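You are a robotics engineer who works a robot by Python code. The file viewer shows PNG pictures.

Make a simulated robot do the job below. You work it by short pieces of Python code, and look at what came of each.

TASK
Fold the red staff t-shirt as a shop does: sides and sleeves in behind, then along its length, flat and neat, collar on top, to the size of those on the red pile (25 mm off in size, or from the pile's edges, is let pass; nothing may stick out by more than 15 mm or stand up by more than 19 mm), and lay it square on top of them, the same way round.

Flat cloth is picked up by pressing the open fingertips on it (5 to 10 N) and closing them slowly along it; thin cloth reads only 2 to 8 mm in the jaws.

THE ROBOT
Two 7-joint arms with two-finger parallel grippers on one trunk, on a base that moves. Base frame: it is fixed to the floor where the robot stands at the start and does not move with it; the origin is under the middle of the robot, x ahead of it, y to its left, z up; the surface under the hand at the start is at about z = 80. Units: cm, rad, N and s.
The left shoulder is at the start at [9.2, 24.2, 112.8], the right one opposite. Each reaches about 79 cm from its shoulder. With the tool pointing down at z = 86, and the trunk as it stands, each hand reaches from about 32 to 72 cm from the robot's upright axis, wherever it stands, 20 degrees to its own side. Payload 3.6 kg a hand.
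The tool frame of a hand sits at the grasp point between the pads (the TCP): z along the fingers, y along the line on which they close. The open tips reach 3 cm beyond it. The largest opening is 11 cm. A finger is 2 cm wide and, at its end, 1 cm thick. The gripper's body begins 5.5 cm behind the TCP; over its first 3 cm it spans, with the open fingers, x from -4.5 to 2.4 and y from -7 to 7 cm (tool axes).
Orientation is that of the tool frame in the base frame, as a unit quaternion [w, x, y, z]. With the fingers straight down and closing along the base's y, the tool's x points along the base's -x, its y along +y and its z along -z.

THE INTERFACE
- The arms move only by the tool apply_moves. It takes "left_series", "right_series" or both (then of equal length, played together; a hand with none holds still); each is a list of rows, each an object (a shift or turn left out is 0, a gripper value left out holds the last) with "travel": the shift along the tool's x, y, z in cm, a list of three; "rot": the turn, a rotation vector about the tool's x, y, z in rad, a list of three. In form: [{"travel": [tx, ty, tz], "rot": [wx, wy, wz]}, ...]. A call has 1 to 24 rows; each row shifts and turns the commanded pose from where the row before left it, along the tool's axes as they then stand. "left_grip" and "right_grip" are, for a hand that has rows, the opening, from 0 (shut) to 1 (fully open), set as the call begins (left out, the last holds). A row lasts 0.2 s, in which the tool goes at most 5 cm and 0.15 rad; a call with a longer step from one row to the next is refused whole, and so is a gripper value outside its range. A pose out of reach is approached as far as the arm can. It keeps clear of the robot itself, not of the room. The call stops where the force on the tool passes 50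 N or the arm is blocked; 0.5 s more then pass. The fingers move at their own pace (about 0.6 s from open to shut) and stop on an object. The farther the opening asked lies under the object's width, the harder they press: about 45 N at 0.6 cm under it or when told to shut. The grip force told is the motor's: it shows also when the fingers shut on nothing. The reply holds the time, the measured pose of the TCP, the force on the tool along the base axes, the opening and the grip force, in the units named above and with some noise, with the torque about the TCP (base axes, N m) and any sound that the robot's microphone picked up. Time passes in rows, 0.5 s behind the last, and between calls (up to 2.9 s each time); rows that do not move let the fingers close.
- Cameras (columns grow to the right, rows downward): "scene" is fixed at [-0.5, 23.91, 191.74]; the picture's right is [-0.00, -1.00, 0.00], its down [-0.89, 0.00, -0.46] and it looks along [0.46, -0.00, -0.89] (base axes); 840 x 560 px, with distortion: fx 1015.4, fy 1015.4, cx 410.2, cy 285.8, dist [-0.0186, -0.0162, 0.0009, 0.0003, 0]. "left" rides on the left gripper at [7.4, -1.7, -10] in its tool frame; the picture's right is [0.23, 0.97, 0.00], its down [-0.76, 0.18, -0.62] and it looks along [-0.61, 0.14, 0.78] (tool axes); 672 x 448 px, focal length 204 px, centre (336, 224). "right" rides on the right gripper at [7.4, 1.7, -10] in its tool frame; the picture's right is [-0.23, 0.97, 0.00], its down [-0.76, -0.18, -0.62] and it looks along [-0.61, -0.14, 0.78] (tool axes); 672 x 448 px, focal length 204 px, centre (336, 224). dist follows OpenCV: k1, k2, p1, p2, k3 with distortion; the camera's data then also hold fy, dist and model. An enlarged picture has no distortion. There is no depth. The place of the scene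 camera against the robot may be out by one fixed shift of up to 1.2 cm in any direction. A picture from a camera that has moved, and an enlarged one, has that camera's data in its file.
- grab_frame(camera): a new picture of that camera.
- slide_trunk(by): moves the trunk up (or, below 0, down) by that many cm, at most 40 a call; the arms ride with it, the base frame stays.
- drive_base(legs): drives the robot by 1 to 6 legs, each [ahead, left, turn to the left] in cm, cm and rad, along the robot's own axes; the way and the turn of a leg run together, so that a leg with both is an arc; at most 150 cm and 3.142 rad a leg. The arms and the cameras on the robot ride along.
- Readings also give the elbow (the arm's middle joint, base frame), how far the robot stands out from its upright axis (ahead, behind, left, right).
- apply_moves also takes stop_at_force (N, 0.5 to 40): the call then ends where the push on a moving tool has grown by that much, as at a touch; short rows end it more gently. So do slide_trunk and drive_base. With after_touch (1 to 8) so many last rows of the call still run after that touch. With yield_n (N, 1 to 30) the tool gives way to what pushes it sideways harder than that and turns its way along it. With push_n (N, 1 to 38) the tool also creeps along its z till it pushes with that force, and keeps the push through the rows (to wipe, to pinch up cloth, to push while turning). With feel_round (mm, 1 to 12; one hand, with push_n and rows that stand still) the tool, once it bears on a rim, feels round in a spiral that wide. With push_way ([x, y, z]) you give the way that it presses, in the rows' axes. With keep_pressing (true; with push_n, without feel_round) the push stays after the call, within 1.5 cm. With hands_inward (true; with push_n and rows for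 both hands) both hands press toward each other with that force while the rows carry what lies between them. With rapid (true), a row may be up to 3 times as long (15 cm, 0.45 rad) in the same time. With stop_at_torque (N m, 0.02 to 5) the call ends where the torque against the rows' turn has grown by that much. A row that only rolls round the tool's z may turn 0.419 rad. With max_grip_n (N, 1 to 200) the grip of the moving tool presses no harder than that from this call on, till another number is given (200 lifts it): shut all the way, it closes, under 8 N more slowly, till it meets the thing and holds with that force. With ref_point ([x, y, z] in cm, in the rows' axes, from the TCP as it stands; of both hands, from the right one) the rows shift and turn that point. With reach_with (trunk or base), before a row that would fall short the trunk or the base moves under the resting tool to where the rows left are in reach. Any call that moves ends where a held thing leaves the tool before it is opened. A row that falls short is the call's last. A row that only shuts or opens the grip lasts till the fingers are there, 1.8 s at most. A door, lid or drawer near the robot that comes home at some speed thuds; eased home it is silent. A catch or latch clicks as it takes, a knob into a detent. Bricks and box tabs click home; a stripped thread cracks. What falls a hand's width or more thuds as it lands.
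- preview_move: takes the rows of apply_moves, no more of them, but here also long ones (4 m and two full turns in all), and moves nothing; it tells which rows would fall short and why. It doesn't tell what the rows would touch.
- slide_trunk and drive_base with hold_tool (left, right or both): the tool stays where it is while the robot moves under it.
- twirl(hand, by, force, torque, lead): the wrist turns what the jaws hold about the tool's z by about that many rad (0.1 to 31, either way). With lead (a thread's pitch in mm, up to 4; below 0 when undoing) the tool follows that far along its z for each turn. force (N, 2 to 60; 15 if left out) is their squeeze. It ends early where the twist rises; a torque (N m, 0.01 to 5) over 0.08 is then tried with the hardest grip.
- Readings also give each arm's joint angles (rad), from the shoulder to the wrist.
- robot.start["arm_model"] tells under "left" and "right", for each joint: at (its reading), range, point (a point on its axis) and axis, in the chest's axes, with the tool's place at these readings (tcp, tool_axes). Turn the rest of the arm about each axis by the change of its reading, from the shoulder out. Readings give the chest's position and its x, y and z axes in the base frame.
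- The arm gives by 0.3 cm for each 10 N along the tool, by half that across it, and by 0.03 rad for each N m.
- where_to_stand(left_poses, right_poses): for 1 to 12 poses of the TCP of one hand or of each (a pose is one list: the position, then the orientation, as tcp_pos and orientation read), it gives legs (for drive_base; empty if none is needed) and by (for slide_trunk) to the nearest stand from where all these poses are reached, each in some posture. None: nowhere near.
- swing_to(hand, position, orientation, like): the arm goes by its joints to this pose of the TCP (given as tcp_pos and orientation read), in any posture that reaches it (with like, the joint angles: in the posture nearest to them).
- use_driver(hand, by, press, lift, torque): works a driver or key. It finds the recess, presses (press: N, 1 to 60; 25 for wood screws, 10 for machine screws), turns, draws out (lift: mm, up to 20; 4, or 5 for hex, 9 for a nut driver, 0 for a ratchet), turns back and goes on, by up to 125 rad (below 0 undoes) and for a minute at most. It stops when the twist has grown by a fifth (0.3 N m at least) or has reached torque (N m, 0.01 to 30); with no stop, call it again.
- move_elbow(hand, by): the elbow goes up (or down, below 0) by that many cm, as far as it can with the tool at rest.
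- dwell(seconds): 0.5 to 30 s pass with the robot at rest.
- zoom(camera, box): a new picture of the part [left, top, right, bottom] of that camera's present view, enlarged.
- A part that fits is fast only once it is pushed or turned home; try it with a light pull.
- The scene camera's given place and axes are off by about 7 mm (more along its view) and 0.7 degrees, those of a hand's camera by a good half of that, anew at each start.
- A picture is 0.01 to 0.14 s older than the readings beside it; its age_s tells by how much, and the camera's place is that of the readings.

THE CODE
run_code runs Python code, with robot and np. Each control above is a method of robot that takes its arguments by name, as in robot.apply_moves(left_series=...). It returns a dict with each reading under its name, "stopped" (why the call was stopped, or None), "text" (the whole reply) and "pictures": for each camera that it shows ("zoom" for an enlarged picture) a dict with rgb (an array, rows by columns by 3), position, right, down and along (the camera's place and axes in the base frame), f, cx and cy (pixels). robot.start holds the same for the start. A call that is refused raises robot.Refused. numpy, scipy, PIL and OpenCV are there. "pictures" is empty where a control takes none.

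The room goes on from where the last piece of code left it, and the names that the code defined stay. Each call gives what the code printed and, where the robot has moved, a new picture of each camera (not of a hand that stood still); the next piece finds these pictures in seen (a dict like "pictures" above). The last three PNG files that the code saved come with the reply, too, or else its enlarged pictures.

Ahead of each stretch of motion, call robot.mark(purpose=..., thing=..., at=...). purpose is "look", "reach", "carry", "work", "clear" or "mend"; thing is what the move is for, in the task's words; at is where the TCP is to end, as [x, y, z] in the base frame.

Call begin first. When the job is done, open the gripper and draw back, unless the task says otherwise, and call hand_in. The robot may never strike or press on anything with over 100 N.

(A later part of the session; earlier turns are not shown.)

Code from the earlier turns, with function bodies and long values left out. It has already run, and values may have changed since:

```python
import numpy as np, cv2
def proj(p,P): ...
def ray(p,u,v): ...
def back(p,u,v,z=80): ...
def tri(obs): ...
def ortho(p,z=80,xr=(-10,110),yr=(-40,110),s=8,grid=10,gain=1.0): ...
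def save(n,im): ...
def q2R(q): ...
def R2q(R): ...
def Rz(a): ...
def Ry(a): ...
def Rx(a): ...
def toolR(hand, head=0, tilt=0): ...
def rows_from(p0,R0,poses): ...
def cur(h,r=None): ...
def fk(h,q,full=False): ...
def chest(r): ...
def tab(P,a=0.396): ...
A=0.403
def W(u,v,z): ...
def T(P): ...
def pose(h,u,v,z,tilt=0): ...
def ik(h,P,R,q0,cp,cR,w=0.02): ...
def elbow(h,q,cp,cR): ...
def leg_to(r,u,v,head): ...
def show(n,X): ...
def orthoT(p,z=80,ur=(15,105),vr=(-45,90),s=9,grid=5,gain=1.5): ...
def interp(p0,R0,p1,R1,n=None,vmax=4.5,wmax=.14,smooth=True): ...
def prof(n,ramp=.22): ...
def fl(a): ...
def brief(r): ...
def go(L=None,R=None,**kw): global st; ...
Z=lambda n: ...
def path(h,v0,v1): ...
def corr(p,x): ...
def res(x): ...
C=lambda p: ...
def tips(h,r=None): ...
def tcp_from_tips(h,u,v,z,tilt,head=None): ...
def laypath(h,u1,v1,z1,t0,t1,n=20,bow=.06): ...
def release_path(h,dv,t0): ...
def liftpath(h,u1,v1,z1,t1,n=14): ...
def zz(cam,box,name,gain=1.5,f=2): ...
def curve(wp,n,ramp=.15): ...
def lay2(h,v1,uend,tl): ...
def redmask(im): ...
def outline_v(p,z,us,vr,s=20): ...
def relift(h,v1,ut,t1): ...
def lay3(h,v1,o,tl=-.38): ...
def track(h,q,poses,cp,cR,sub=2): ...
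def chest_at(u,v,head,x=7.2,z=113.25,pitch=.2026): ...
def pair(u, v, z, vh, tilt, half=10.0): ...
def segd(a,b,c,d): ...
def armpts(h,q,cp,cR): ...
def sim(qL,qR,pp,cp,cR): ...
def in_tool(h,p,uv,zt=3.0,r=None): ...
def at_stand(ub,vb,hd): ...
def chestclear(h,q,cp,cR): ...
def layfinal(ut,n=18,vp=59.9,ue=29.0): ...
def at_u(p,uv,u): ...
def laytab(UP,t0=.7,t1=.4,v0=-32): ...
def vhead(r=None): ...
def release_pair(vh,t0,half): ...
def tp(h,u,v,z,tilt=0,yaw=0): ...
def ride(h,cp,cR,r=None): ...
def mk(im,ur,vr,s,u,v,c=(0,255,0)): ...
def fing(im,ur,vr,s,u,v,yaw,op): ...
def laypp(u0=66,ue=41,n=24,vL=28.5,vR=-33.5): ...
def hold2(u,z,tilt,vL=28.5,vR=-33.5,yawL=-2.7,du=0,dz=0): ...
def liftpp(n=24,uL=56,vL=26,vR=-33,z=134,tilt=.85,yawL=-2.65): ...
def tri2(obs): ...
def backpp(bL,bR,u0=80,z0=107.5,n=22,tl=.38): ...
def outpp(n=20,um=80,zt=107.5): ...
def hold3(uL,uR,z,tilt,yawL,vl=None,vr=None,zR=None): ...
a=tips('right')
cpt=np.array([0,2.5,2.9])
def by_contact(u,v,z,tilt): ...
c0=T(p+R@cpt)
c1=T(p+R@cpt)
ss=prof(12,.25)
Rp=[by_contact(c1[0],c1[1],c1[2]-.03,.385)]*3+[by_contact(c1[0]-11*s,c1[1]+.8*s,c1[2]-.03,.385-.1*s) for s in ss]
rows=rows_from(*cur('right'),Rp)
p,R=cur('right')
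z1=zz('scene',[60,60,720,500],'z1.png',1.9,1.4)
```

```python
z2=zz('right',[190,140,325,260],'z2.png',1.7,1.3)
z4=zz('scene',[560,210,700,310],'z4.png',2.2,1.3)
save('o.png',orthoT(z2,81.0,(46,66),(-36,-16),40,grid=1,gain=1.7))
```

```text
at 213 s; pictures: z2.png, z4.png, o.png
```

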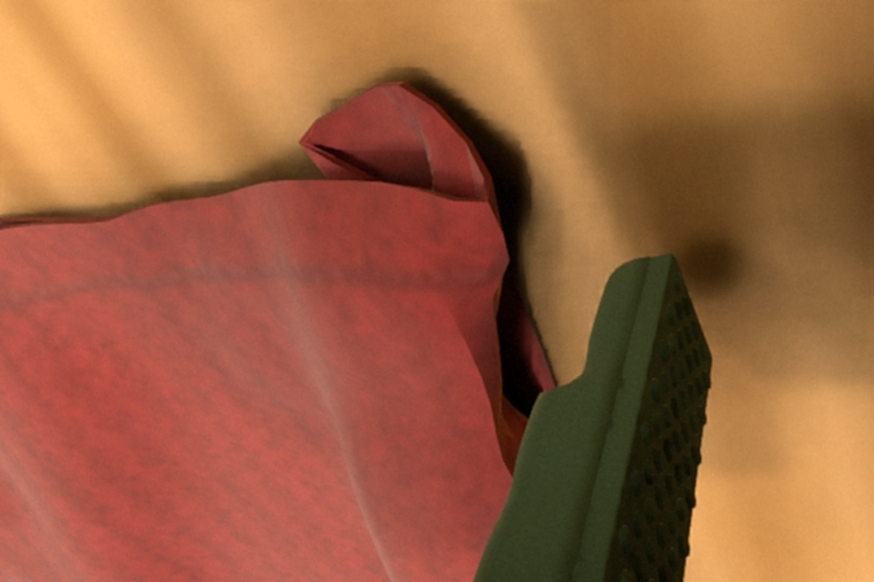

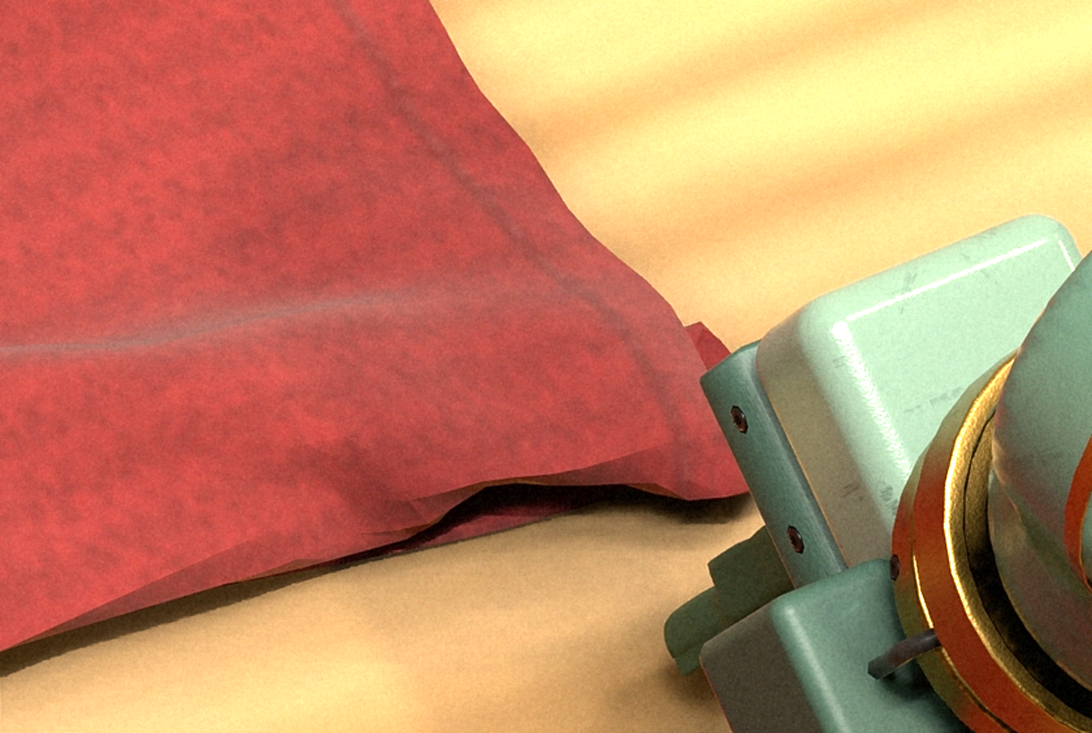

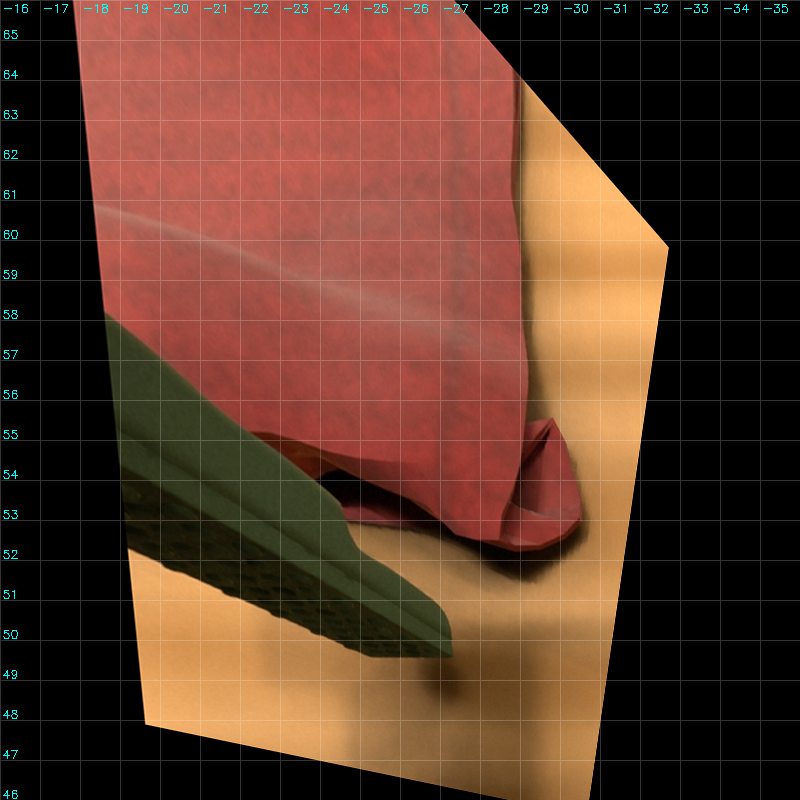

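```python
robot.mark(purpose='mend',thing='red staff t-shirt (hem, on the fold line)',at=[float(x) for x in W(58.8,-27.7,83.6)])
a=tips('right')
wp=[(a[0],a[1],a[2],.285,0),(47.6,-27.1,83.6,.24,0),(52,-27.4,85.6,.14,0),(57.2,-27.7,85,.03,0),(58.8,-27.7,83.2,0,0),(58.8,-27.7,81.9,0,0)]
Rp=[tp('right',*w) for w in curve(wp,11,.25)]
go(R=Rp,right_grip=3.9/11)
p2,R2=tp('right',58.8,-27.7,79.9,0,0)
go(R=interp(*Rp[-1],p2,R2,n=4,smooth=False),stop_at_force=3)
st=robot.apply_moves(right_series=Z(6),push_n=7); brief(st)
z2=zz('right',[230,110,470,270],'z2.png',1.6,1.3)
z4=zz('scene',[540,180,700,290],'z4.png',2.2,1.3)
```

```text
left uvz [51.75 34.44 84.67] zaxis [ 0.38  -0.001 -0.925] xaxis [ 0.346 -0.927  0.143] F [ 0.7  0.  -0.2] w 0.39 g 25.4 q [ 1.13  1.35 -1.29  2.33  1.3  -1.44 -2.84]
right uvz [ 58.75 -27.64  84.63] zaxis [-0.007 -0.004 -1.   ] xaxis [ 0.003 -1.     0.004] F [0.3 0.1 0.2] w 3.9 g 0.1 q [ 1.2   0.95 -1.11  1.8   1.92 -2.   -0.15]
t 215.5 stopped None chest [ 16.5   2.5 113.3] base [7.29, 6.29, 0.405]
["right joints allow a turn about the tool's z of: [3.142, -2.967]"]
left uvz [51.72 34.45 84.68] zaxis [ 0.38  -0.001 -0.925] xaxis [ 0.346 -0.927  0.143] F [ 0.7  0.1 -0.1] w 0.39 g 25.6 q [ 1.13  1.35 -1.29  2.33  1.3  -1.44 -2.84]
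right uvz [ 58.78 -27.71  83.85] zaxis [-0.004  0.002 -1.   ] xaxis [ 0.003 -1.    -0.002] F [0.2 0.3 2.2] w 3.9 g 0.1 q [ 1.18  0.95 -1.1   1.79  1.89 -1.97 -0.17]
t 216.9 stopped stopped in row 4 (right hand): the force on the tool changed by as much as was asked; the commanded pose now lies on the row's line, as far along as the tool got chest [ 16.5   2.5 113.3] base [7.29, 6.29, 0.405]
["right joints allow a turn about the tool's z of: [3.142, -2.967]", "stopped in row 4 (right hand): the force on the tool changed by as much as was asked; the commanded pose now lies on the row's line, as far along as the tool got"]
left uvz [51.71 34.45 84.67] zaxis [ 0.38  -0.001 -0.925] xaxis [ 0.346 -0.927  0.143] F [ 0.7  0.  -0.2] w 0.39 g 25.3 q [ 1.13  1.35 -1.29  2.33  1.3  -1.44 -2.84]
right uvz [ 58.73 -27.7   83.75] zaxis [-0.007  0.003 -1.   ] xaxis [ 0.003 -1.    -0.003] F [ 0.4 -0.8  6.9] w 3.9 g 0.0 q [ 1.18  0.95 -1.1   1.79  1.89 -1.97 -0.18]
t 218.2 stopped None chest [ 16.5   2.5 113.3] base [7.29, 6.29, 0.405]
["right joints allow a turn about the tool's z of: [3.142, -2.967]"]
at 218 s; pictures: scene, right, z2.png, z4.png
```

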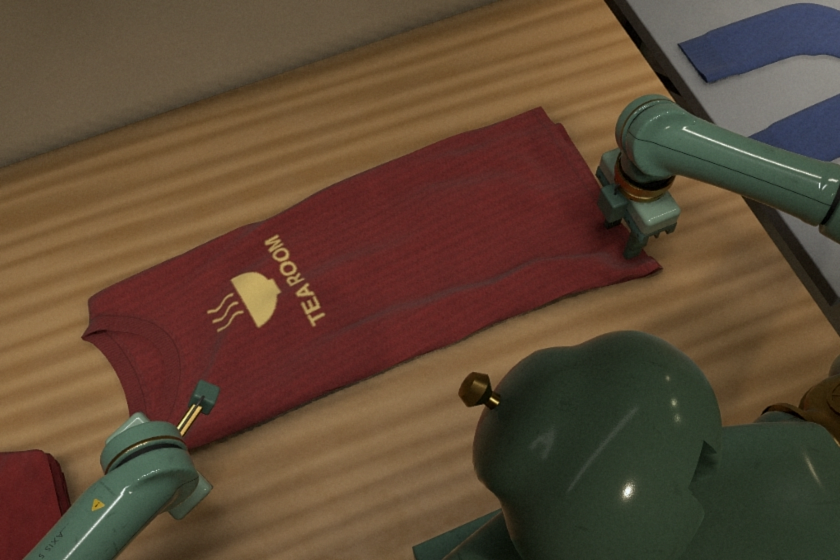

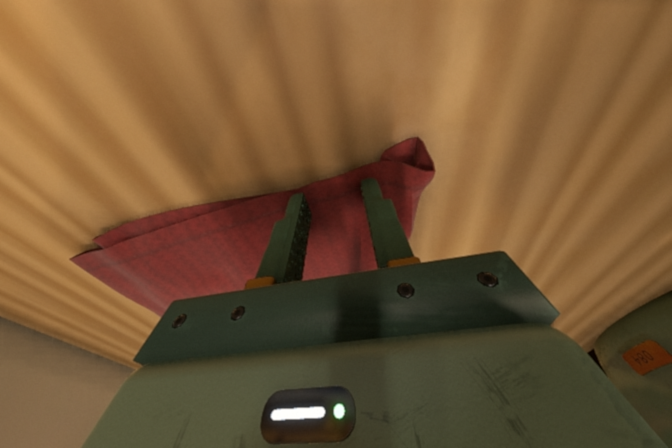

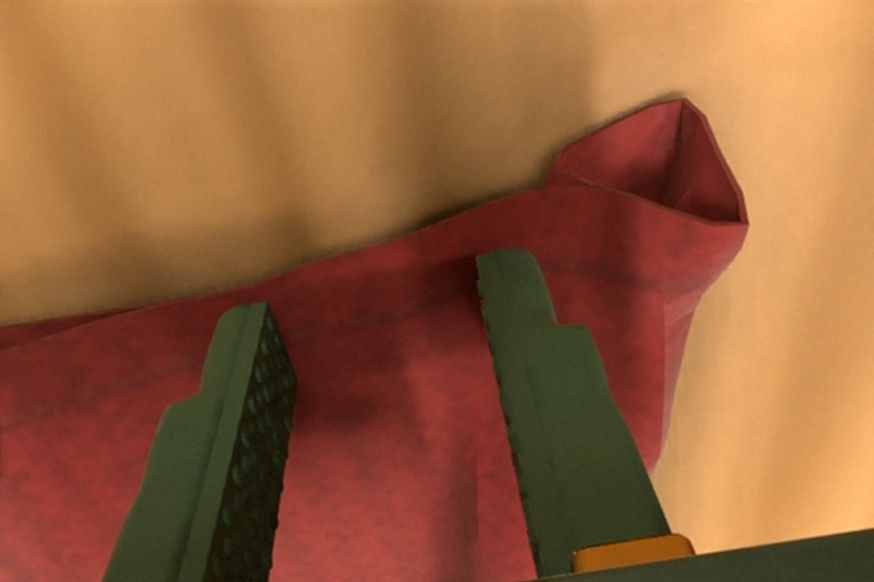

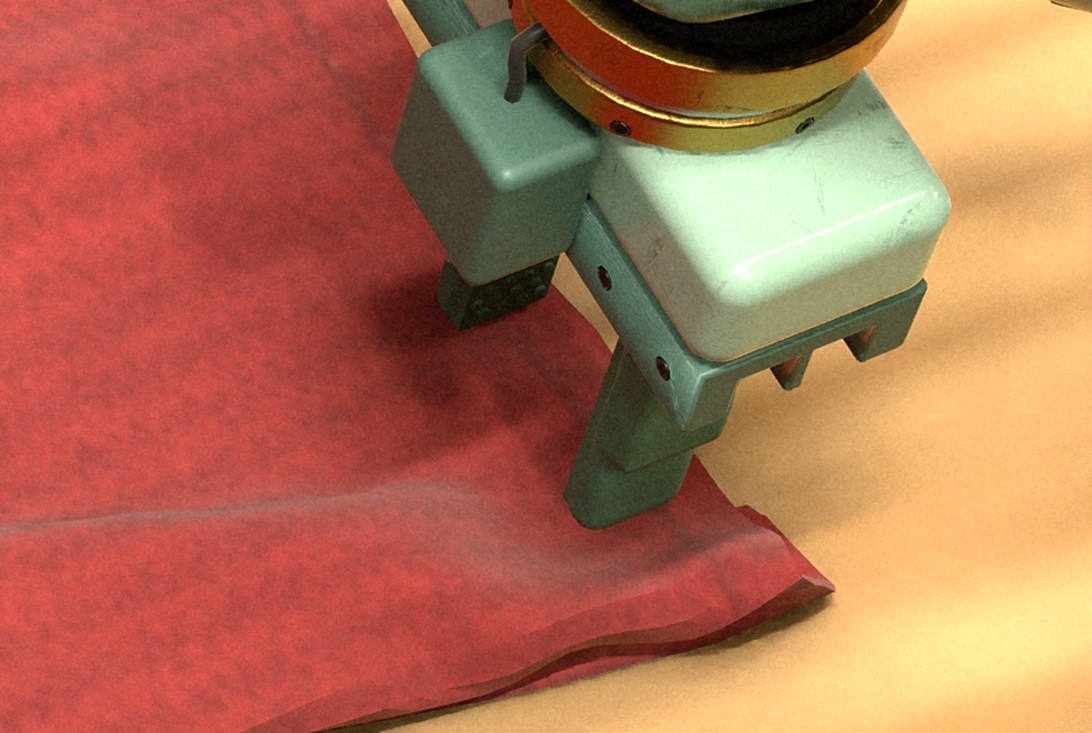

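```python
p,R=cur('right'); tpos=p+3*R[:,2]
Rn=toolR('right',A,-.03)
rows=rows_from(p,R,[(tpos-3*Rn[:,2],Rn)])+Z(9)
st=robot.apply_moves(right_series=rows,push_n=8,right_grip=0,max_grip_n=7); brief(st)
st=robot.apply_moves(right_series=Z(1),right_grip=0,max_grip_n=30); brief(st)
z2=zz('right',[230,110,470,270],'z2.png',1.6,1.3)
z4=zz('scene',[540,180,700,290],'z4.png',2.2,1.3)
```

```text
left uvz [51.71 34.47 84.68] zaxis [ 0.38  -0.001 -0.925] xaxis [ 0.346 -0.927  0.143] F [ 0.8  0.3 -0.2] w 0.39 g 25.3 q [ 1.13  1.35 -1.29  2.33  1.3  -1.44 -2.84]
right uvz [ 58.8  -27.66  83.52] zaxis [-0.021 -0.002 -1.   ] xaxis [-0.003 -1.     0.002] F [1.2 0.1 8.9] w 0.23 g 17.3 q [ 1.18  0.94 -1.12  1.77  1.9  -1.98 -0.17]
t 220.9 stopped None chest [ 16.5   2.6 113.3] base [7.29, 6.29, 0.405]
["right joints allow a turn about the tool's z of: [3.142, -2.967]"]
left uvz [51.7  34.45 84.69] zaxis [ 0.38  -0.001 -0.925] xaxis [ 0.346 -0.927  0.143] F [ 0.7  0.4 -0.3] w 0.39 g 25.1 q [ 1.13  1.35 -1.29  2.33  1.3  -1.44 -2.84]
right uvz [ 58.82 -27.67  83.52] zaxis [-0.022  0.    -1.   ] xaxis [ 0. -1. -0.] F [-0.5 -0.3  9. ] w 0.23 g 27.1 q [ 1.18  0.94 -1.11  1.77  1.9  -1.98 -0.17]
t 221.8 stopped None chest [ 16.4   2.5 113.3] base [7.29, 6.28, 0.405]
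["right joints allow a turn about the tool's z of: [3.142, -2.967]"]
at 222 s; pictures: scene, right, z2.png, z4.png
```

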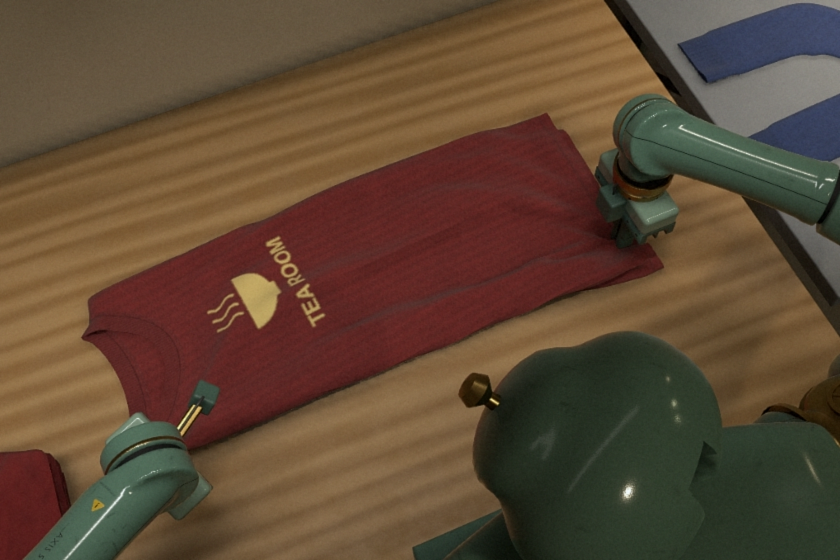

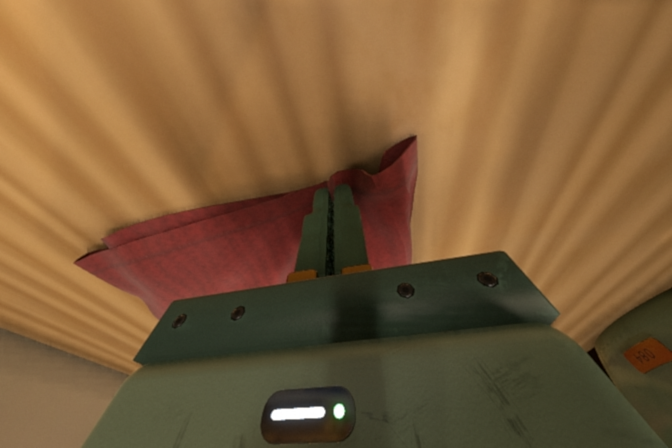

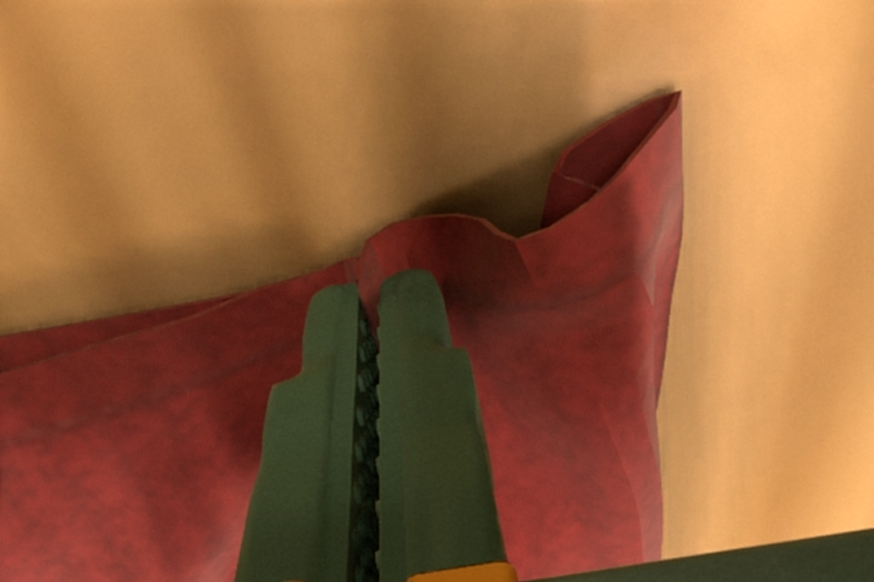

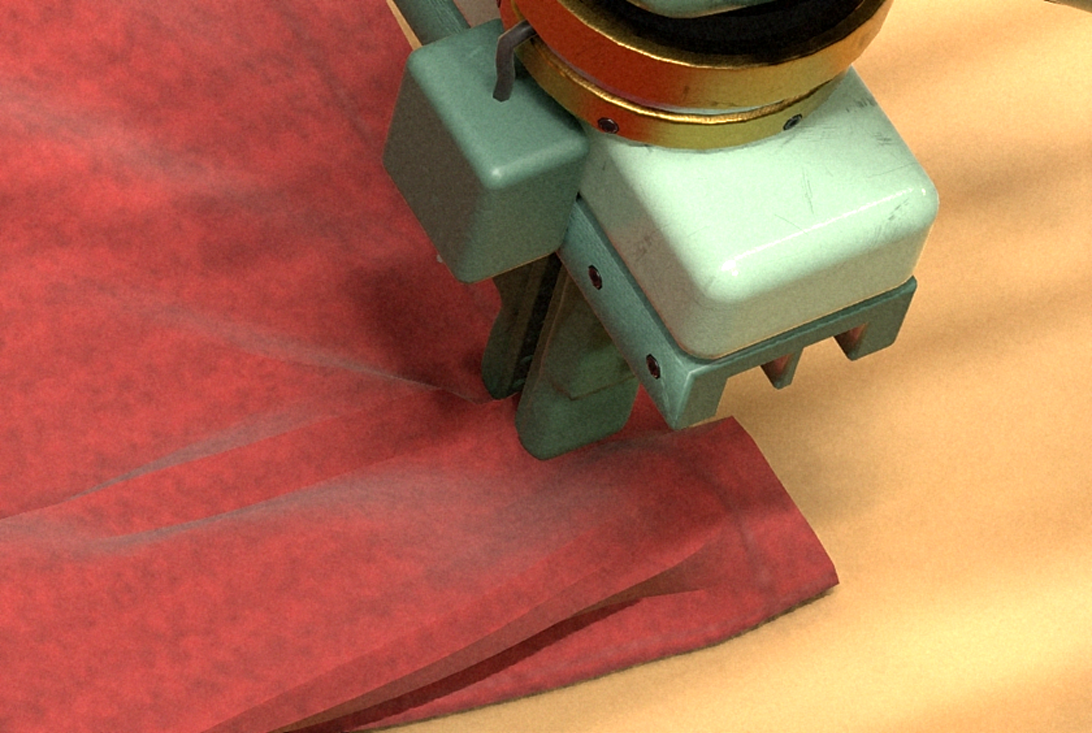

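```python
ur,vr,s=(46,66),(-36,-16),40
save('o.png',orthoT(z2,80.8,ur,vr,s,grid=1,gain=1.7))
save('o2.png',orthoT(C(z4),80.8,ur,vr,s,grid=1,gain=2.2))
print(tri2([(C(z4),837/1.3,583/1.3),(z2,680/1.3,92/1.3)]))
```

```text
(array([ 53.01955757, -30.48774631,  80.58389654]), [0.01, 0.01])
at 222 s; pictures: o.png, o2.png
```

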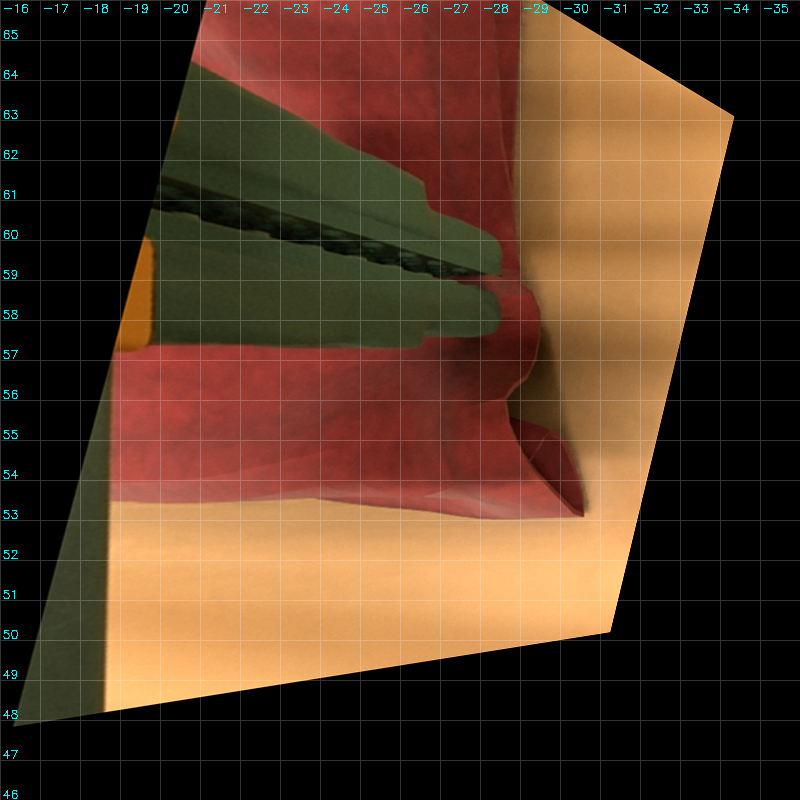

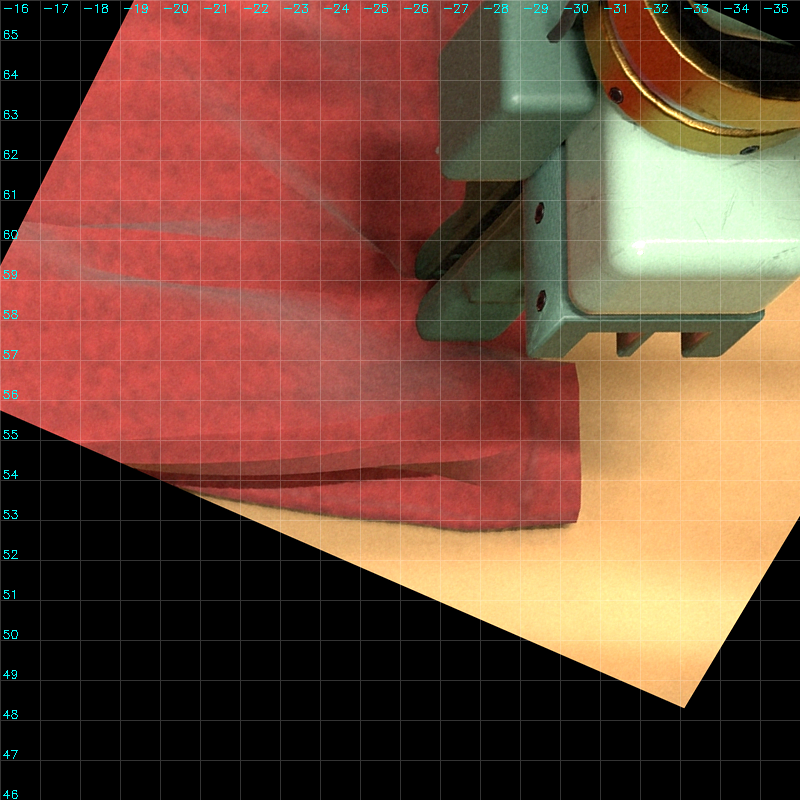

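```python
a=tips('right')
robot.mark(purpose='mend',thing='red staff t-shirt (spread the hem corner)',at=[float(x) for x in W(51.8,-28.3,85.8)])
go(R=[tp('right',a[0]+x,a[1],a[2]+z,-.03,0) for x,z in [(0,.5),(1.0,.9),(2.2,1.0),(3.2,1.0)]])
wp=[(a[0]+3.2,a[1],a[2]+1.0,-.03,0),(a[0]+3.2,a[1]-.1,82.8,-.03,0),(60,-28.1,84.6,-.03,0),(55,-28.3,84.6,-.04,0),(51.8,-28.3,83.2,-.05,0)]
go(R=[tp('right',*wp[0])]+[tp('right',*w) for w in curve(wp,8,.25)],right_grip=4.6/11)
z2=zz('right',[150,100,450,300],'z2.png',1.6,1.3)
z4=zz('scene',[540,180,720,310],'z4.png',2.2,1.3)
save('o.png',orthoT(z2,80.8,(46,68),(-36,-16),36,grid=1,gain=1.7))
```

```text
left uvz [51.75 34.44 84.69] zaxis [ 0.38  -0.001 -0.925] xaxis [ 0.346 -0.927  0.143] F [ 0.7  0.3 -0.2] w 0.39 g 25.7 q [ 1.13  1.35 -1.29  2.33  1.3  -1.44 -2.84]
right uvz [ 62.02 -27.72  84.21] zaxis [-0.029  0.005 -1.   ] xaxis [ 0.    -1.    -0.005] F [-0.3  0.4  0.3] w 0.23 g 27.9 q [ 1.24  0.86 -1.11  1.62  1.93 -2.02 -0.22]
t 223.1 stopped None chest [ 16.5   2.5 113.3] base [7.29, 6.29, 0.405]
["right joints allow a turn about the tool's z of: [3.316, -3.142]"]
left uvz [51.74 34.44 84.68] zaxis [ 0.38  -0.001 -0.925] xaxis [ 0.346 -0.927  0.143] F [ 0.6  0.3 -0.2] w 0.39 g 25.7 q [ 1.13  1.35 -1.29  2.33  1.3  -1.44 -2.84]
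right uvz [ 51.96 -28.27  86.26] zaxis [-0.049 -0.001 -0.999] xaxis [-0.002 -1.     0.001] F [-0.1  0.4  0.4] w 4.64 g 0.0 q [ 1.2   1.13 -1.15  2.06  2.01 -1.99 -0.03]
t 225.4 stopped None chest [ 16.5   2.5 113.3] base [7.29, 6.29, 0.405]
["right joints allow a turn about the tool's z of: [3.142, -3.316]"]
at 226 s; pictures: scene, right, z2.png, z4.png, o.png
```

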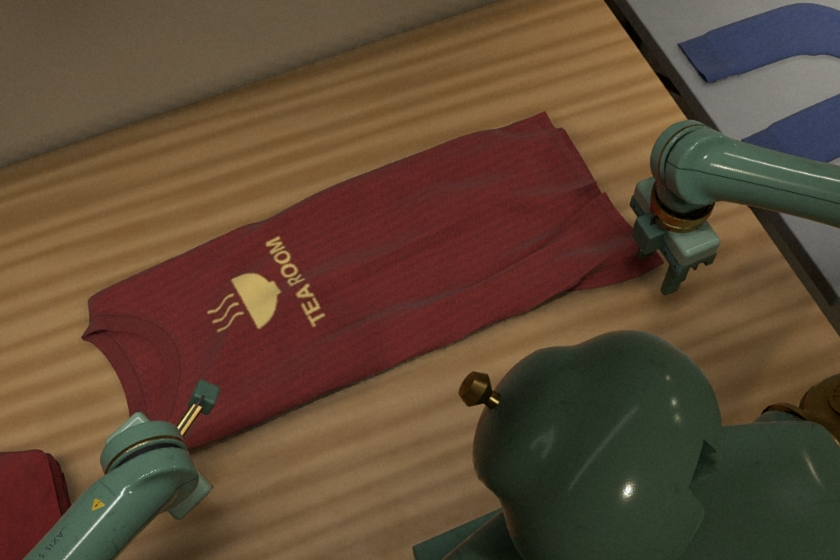

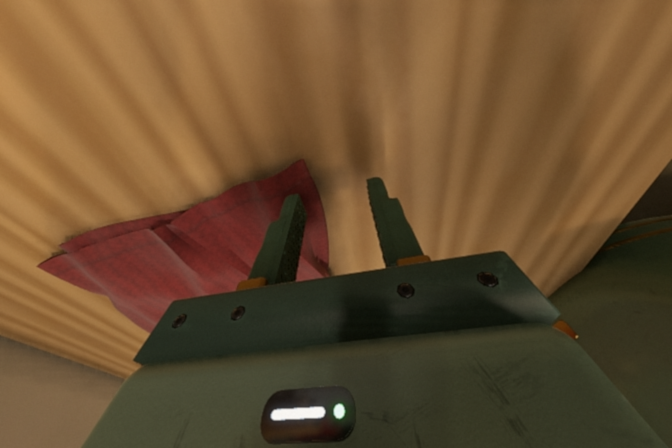

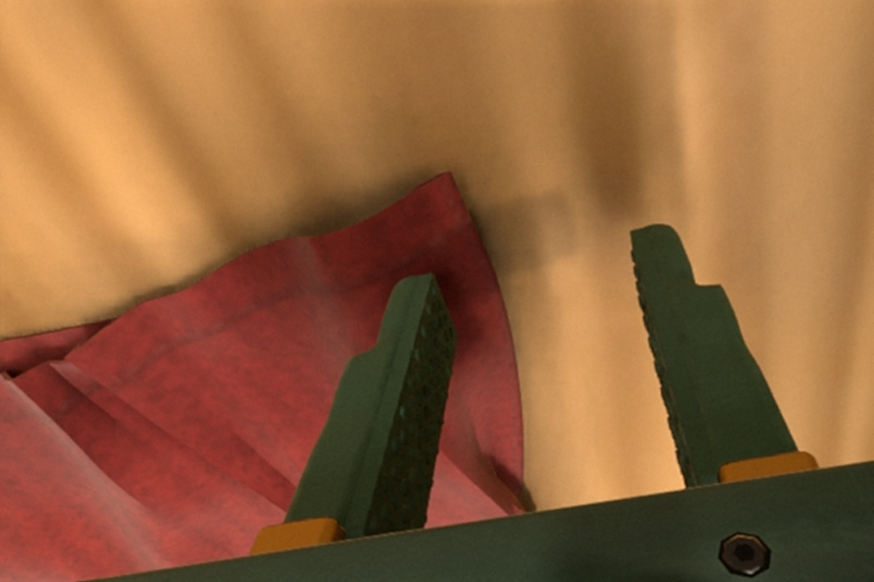

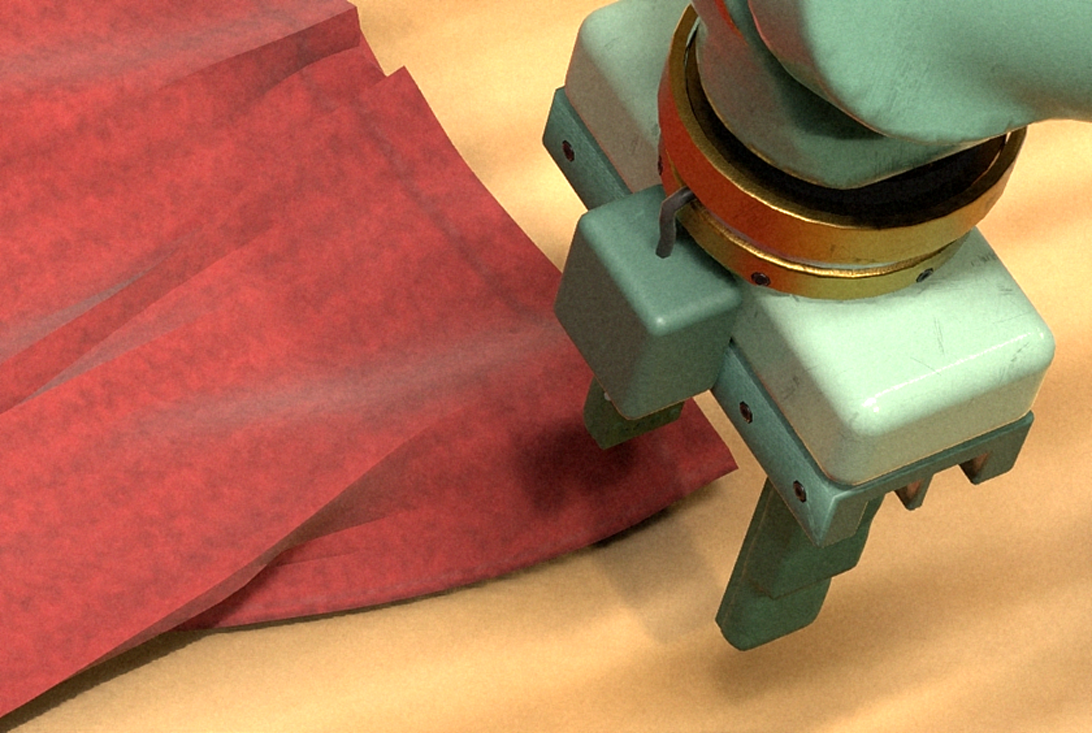

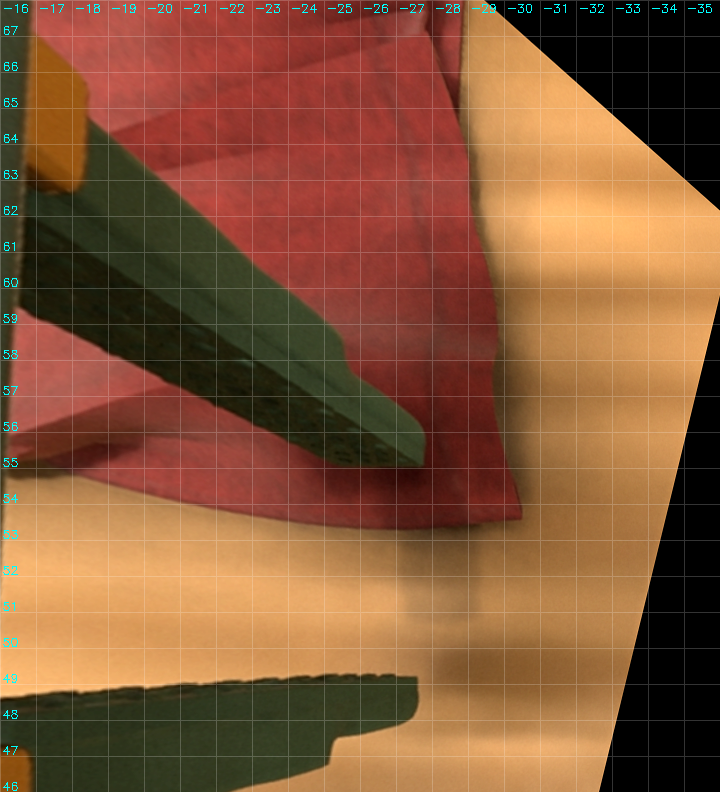

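```python
a=tips('right')
Rp=[tp('right',52.2,-27.9,z,-.05,0) for z in (82.6,81.9)]
go(R=Rp)
go(R=[tp('right',52.2,-27.9,z,-.05,0) for z in (81.4,80.9,80.4,80.0)],stop_at_force=3)
a=tips('right'); print(a)
Rp=[tp('right',a[0],a[1],a[2]-.03,-.05,0)]*4+[tp('right',a[0]-9.6*s,a[1]+.5*s,a[2]-.03,-.05,0) for s in prof(13,.25)]
print(robot.preview_move(right_series=rows_from(*cur('right'),Rp))['text'][:200])
go(R=Rp,push_n=5)
z2=zz('right',[30,100,400,340],'z2.png',1.6,1.3)
z1=zz('scene',[60,60,720,500],'z1.png',1.9,1.4)
save('o.png',orthoT(C(z1),81.0,(40,86),(-38,42),13,grid=5,gain=1.9))
```

```text
left uvz [51.74 34.43 84.69] zaxis [ 0.38  -0.001 -0.925] xaxis [ 0.346 -0.927  0.143] F [ 0.6  0.4 -0.1] w 0.39 g 26.1 q [ 1.13  1.35 -1.29  2.33  1.3  -1.44 -2.84]
right uvz [ 52.37 -27.9   84.85] zaxis [-0.051 -0.003 -0.999] xaxis [-0.001 -1.     0.003] F [-0.   0.4  0.1] w 4.64 g 0.1 q [ 1.18  1.1  -1.15  2.04  1.96 -1.96 -0.05]
t 226.5 stopped None chest [ 16.5   2.5 113.3] base [7.29, 6.29, 0.405]
["right joints allow a turn about the tool's z of: [3.142, -3.316]"]
left uvz [51.71 34.45 84.68] zaxis [ 0.38  -0.001 -0.925] xaxis [ 0.346 -0.927  0.143] F [ 0.7  0.4 -0.2] w 0.39 g 25.1 q [ 1.13  1.35 -1.29  2.33  1.3  -1.44 -2.84]
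right uvz [ 52.34 -27.84  83.94] zaxis [-0.047 -0.002 -0.999] xaxis [ 0.    -1.     0.002] F [-0.4  0.6  2.6] w 4.64 g 0.1 q [ 1.15  1.1  -1.15  2.03  1.93 -1.94 -0.06]
t 227.9 stopped stopped in row 4 (right hand): the force on the tool changed by as much as was asked; the commanded pose now lies on the row's line, as far along as the tool got chest [ 16.5   2.5 113.3] base [7.29, 6.29, 0.405]
["right joints allow a turn about the tool's z of: [3.142, -3.316]", "stopped in row 4 (right hand): the force on the tool changed by as much as was asked; the commanded pose now lies on the row's line, as far along as the tool got"]
[ 52.19655415 -27.84126112  80.94326498]
every row is in reach
left uvz [51.73 34.46 84.67] zaxis [ 0.38  -0.001 -0.925] xaxis [ 0.346 -0.927  0.143] F [ 0.7  0.4 -0.2] w 0.39 g 25.3 q [ 1.13  1.35 -1.29  2.33  1.3  -1.44 -2.84]
right uvz [ 42.84 -27.39  83.84] zaxis [-0.049  0.001 -0.999] xaxis [ 0.    -1.    -0.001] F [1.4 0.6 3.8] w 4.64 g 0.6 q [ 1.03  1.3  -1.18  2.38  1.83 -1.82  0.05]
t 231.7 stopped None chest [ 16.5   2.5 113.3] base [7.29, 6.29, 0.405]
["right joints allow a turn about the tool's z of: [2.967, -2.967]"]
at 232 s; pictures: scene, right, z2.png, z1.png, o.png
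```

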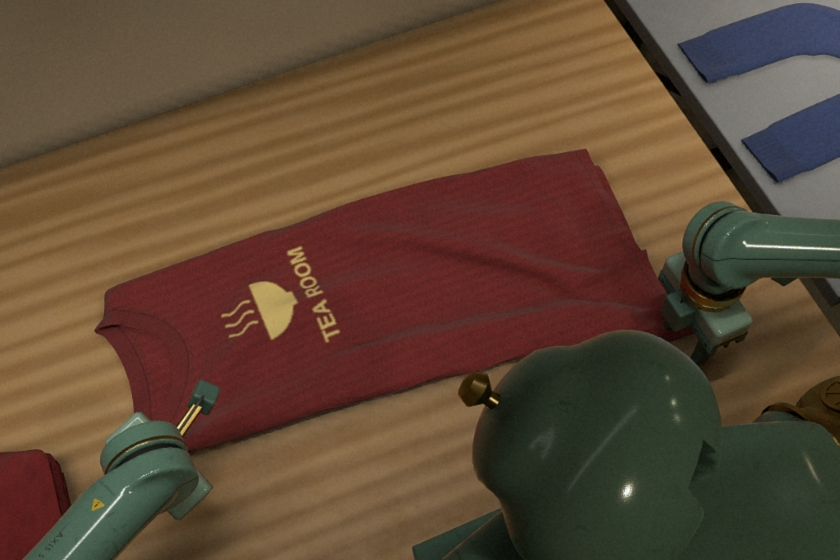

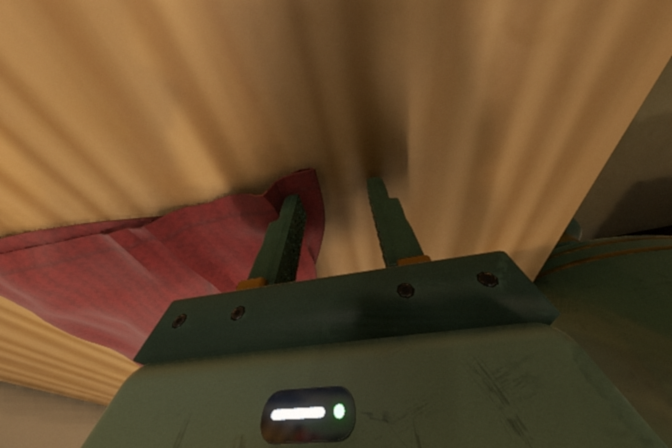

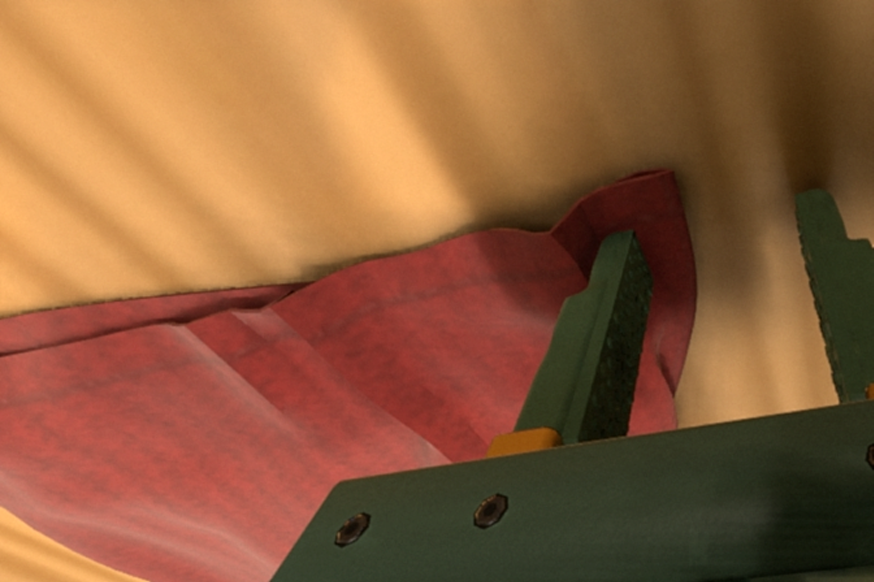

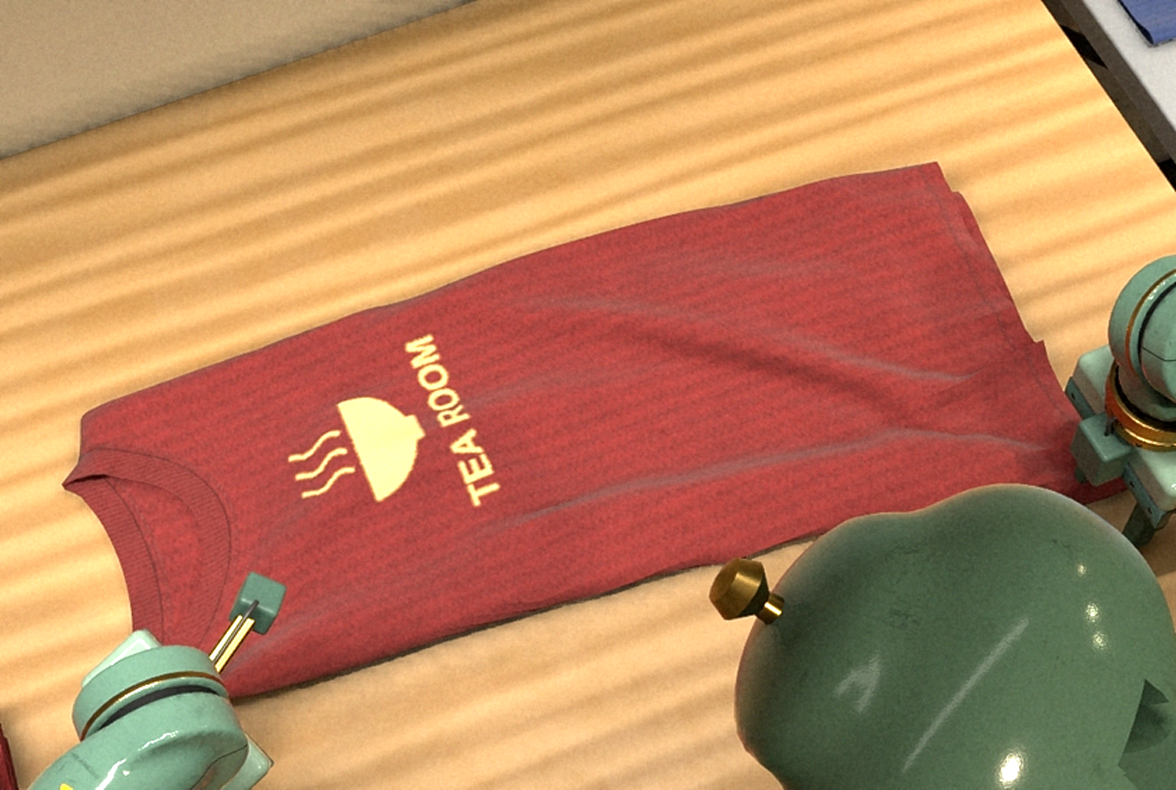

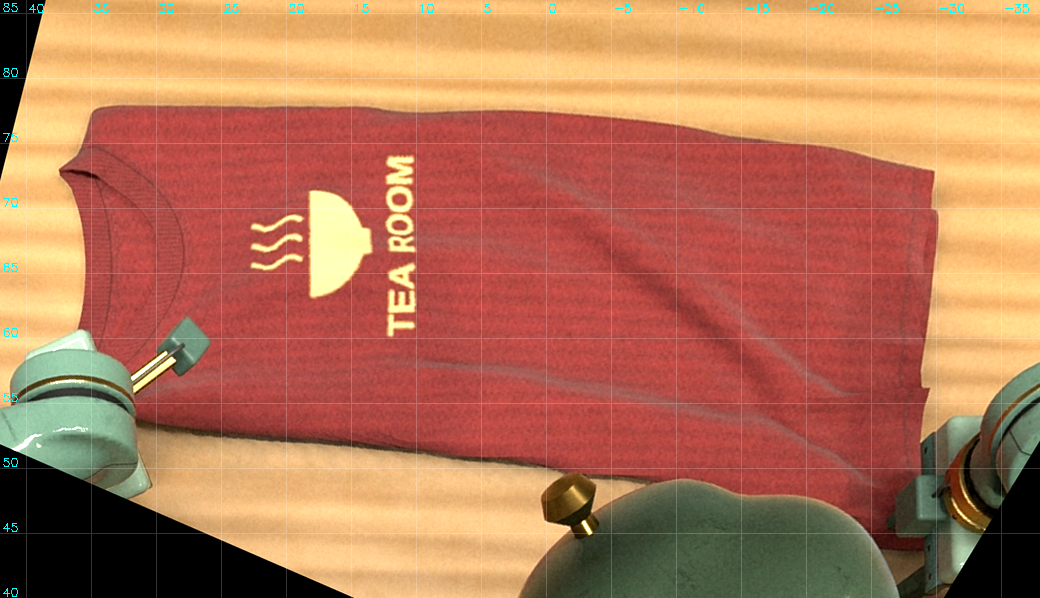

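```python
a=tips('right')
robot.mark(purpose='mend',thing='red staff t-shirt (hem, on the fold line)',at=[float(x) for x in W(52.4,-26.6,83.6)])
wp=[(a[0],a[1],a[2],-.05,0),(a[0]+.2,a[1],83,-.05,0),(46,-27.3,84.8,-.03,0),(52.4,-27,84.2,0,0)]
go(R=[tp('right',*w) for w in curve(wp,7,.25)],right_grip=5.6/11)
z2=zz('right',[90,100,470,330],'z2.png',1.6,1.4)
ur,vr,s=(40,76),(-36,-14),24
im=orthoT(z2,80.9,ur,vr,s,grid=1,gain=1.7); fing(im,ur,vr,s,52.4,-26.6,-.1,5.6); save('o.png',im)
z4=zz('scene',[520,130,740,350],'z4.png',2.2,1.3)
```

```text
left uvz [51.74 34.44 84.69] zaxis [ 0.38  -0.001 -0.925] xaxis [ 0.346 -0.927  0.143] F [ 0.5  0.3 -0.3] w 0.39 g 25.3 q [ 1.13  1.35 -1.29  2.33  1.3  -1.44 -2.84]
right uvz [ 52.35 -26.99  86.96] zaxis [-0.011  0.002 -1.   ] xaxis [ 0.003 -1.    -0.002] F [-0.1  0.   0.1] w 5.58 g 0.1 q [ 1.2   1.1  -1.13  2.09  1.99 -2.    0.01]
t 233.6 stopped None chest [ 16.5   2.5 113.3] base [7.29, 6.29, 0.405]
["right joints allow a turn about the tool's z of: [2.967, -3.491]"]
at 234 s; pictures: scene, right, z2.png, o.png, z4.png
```

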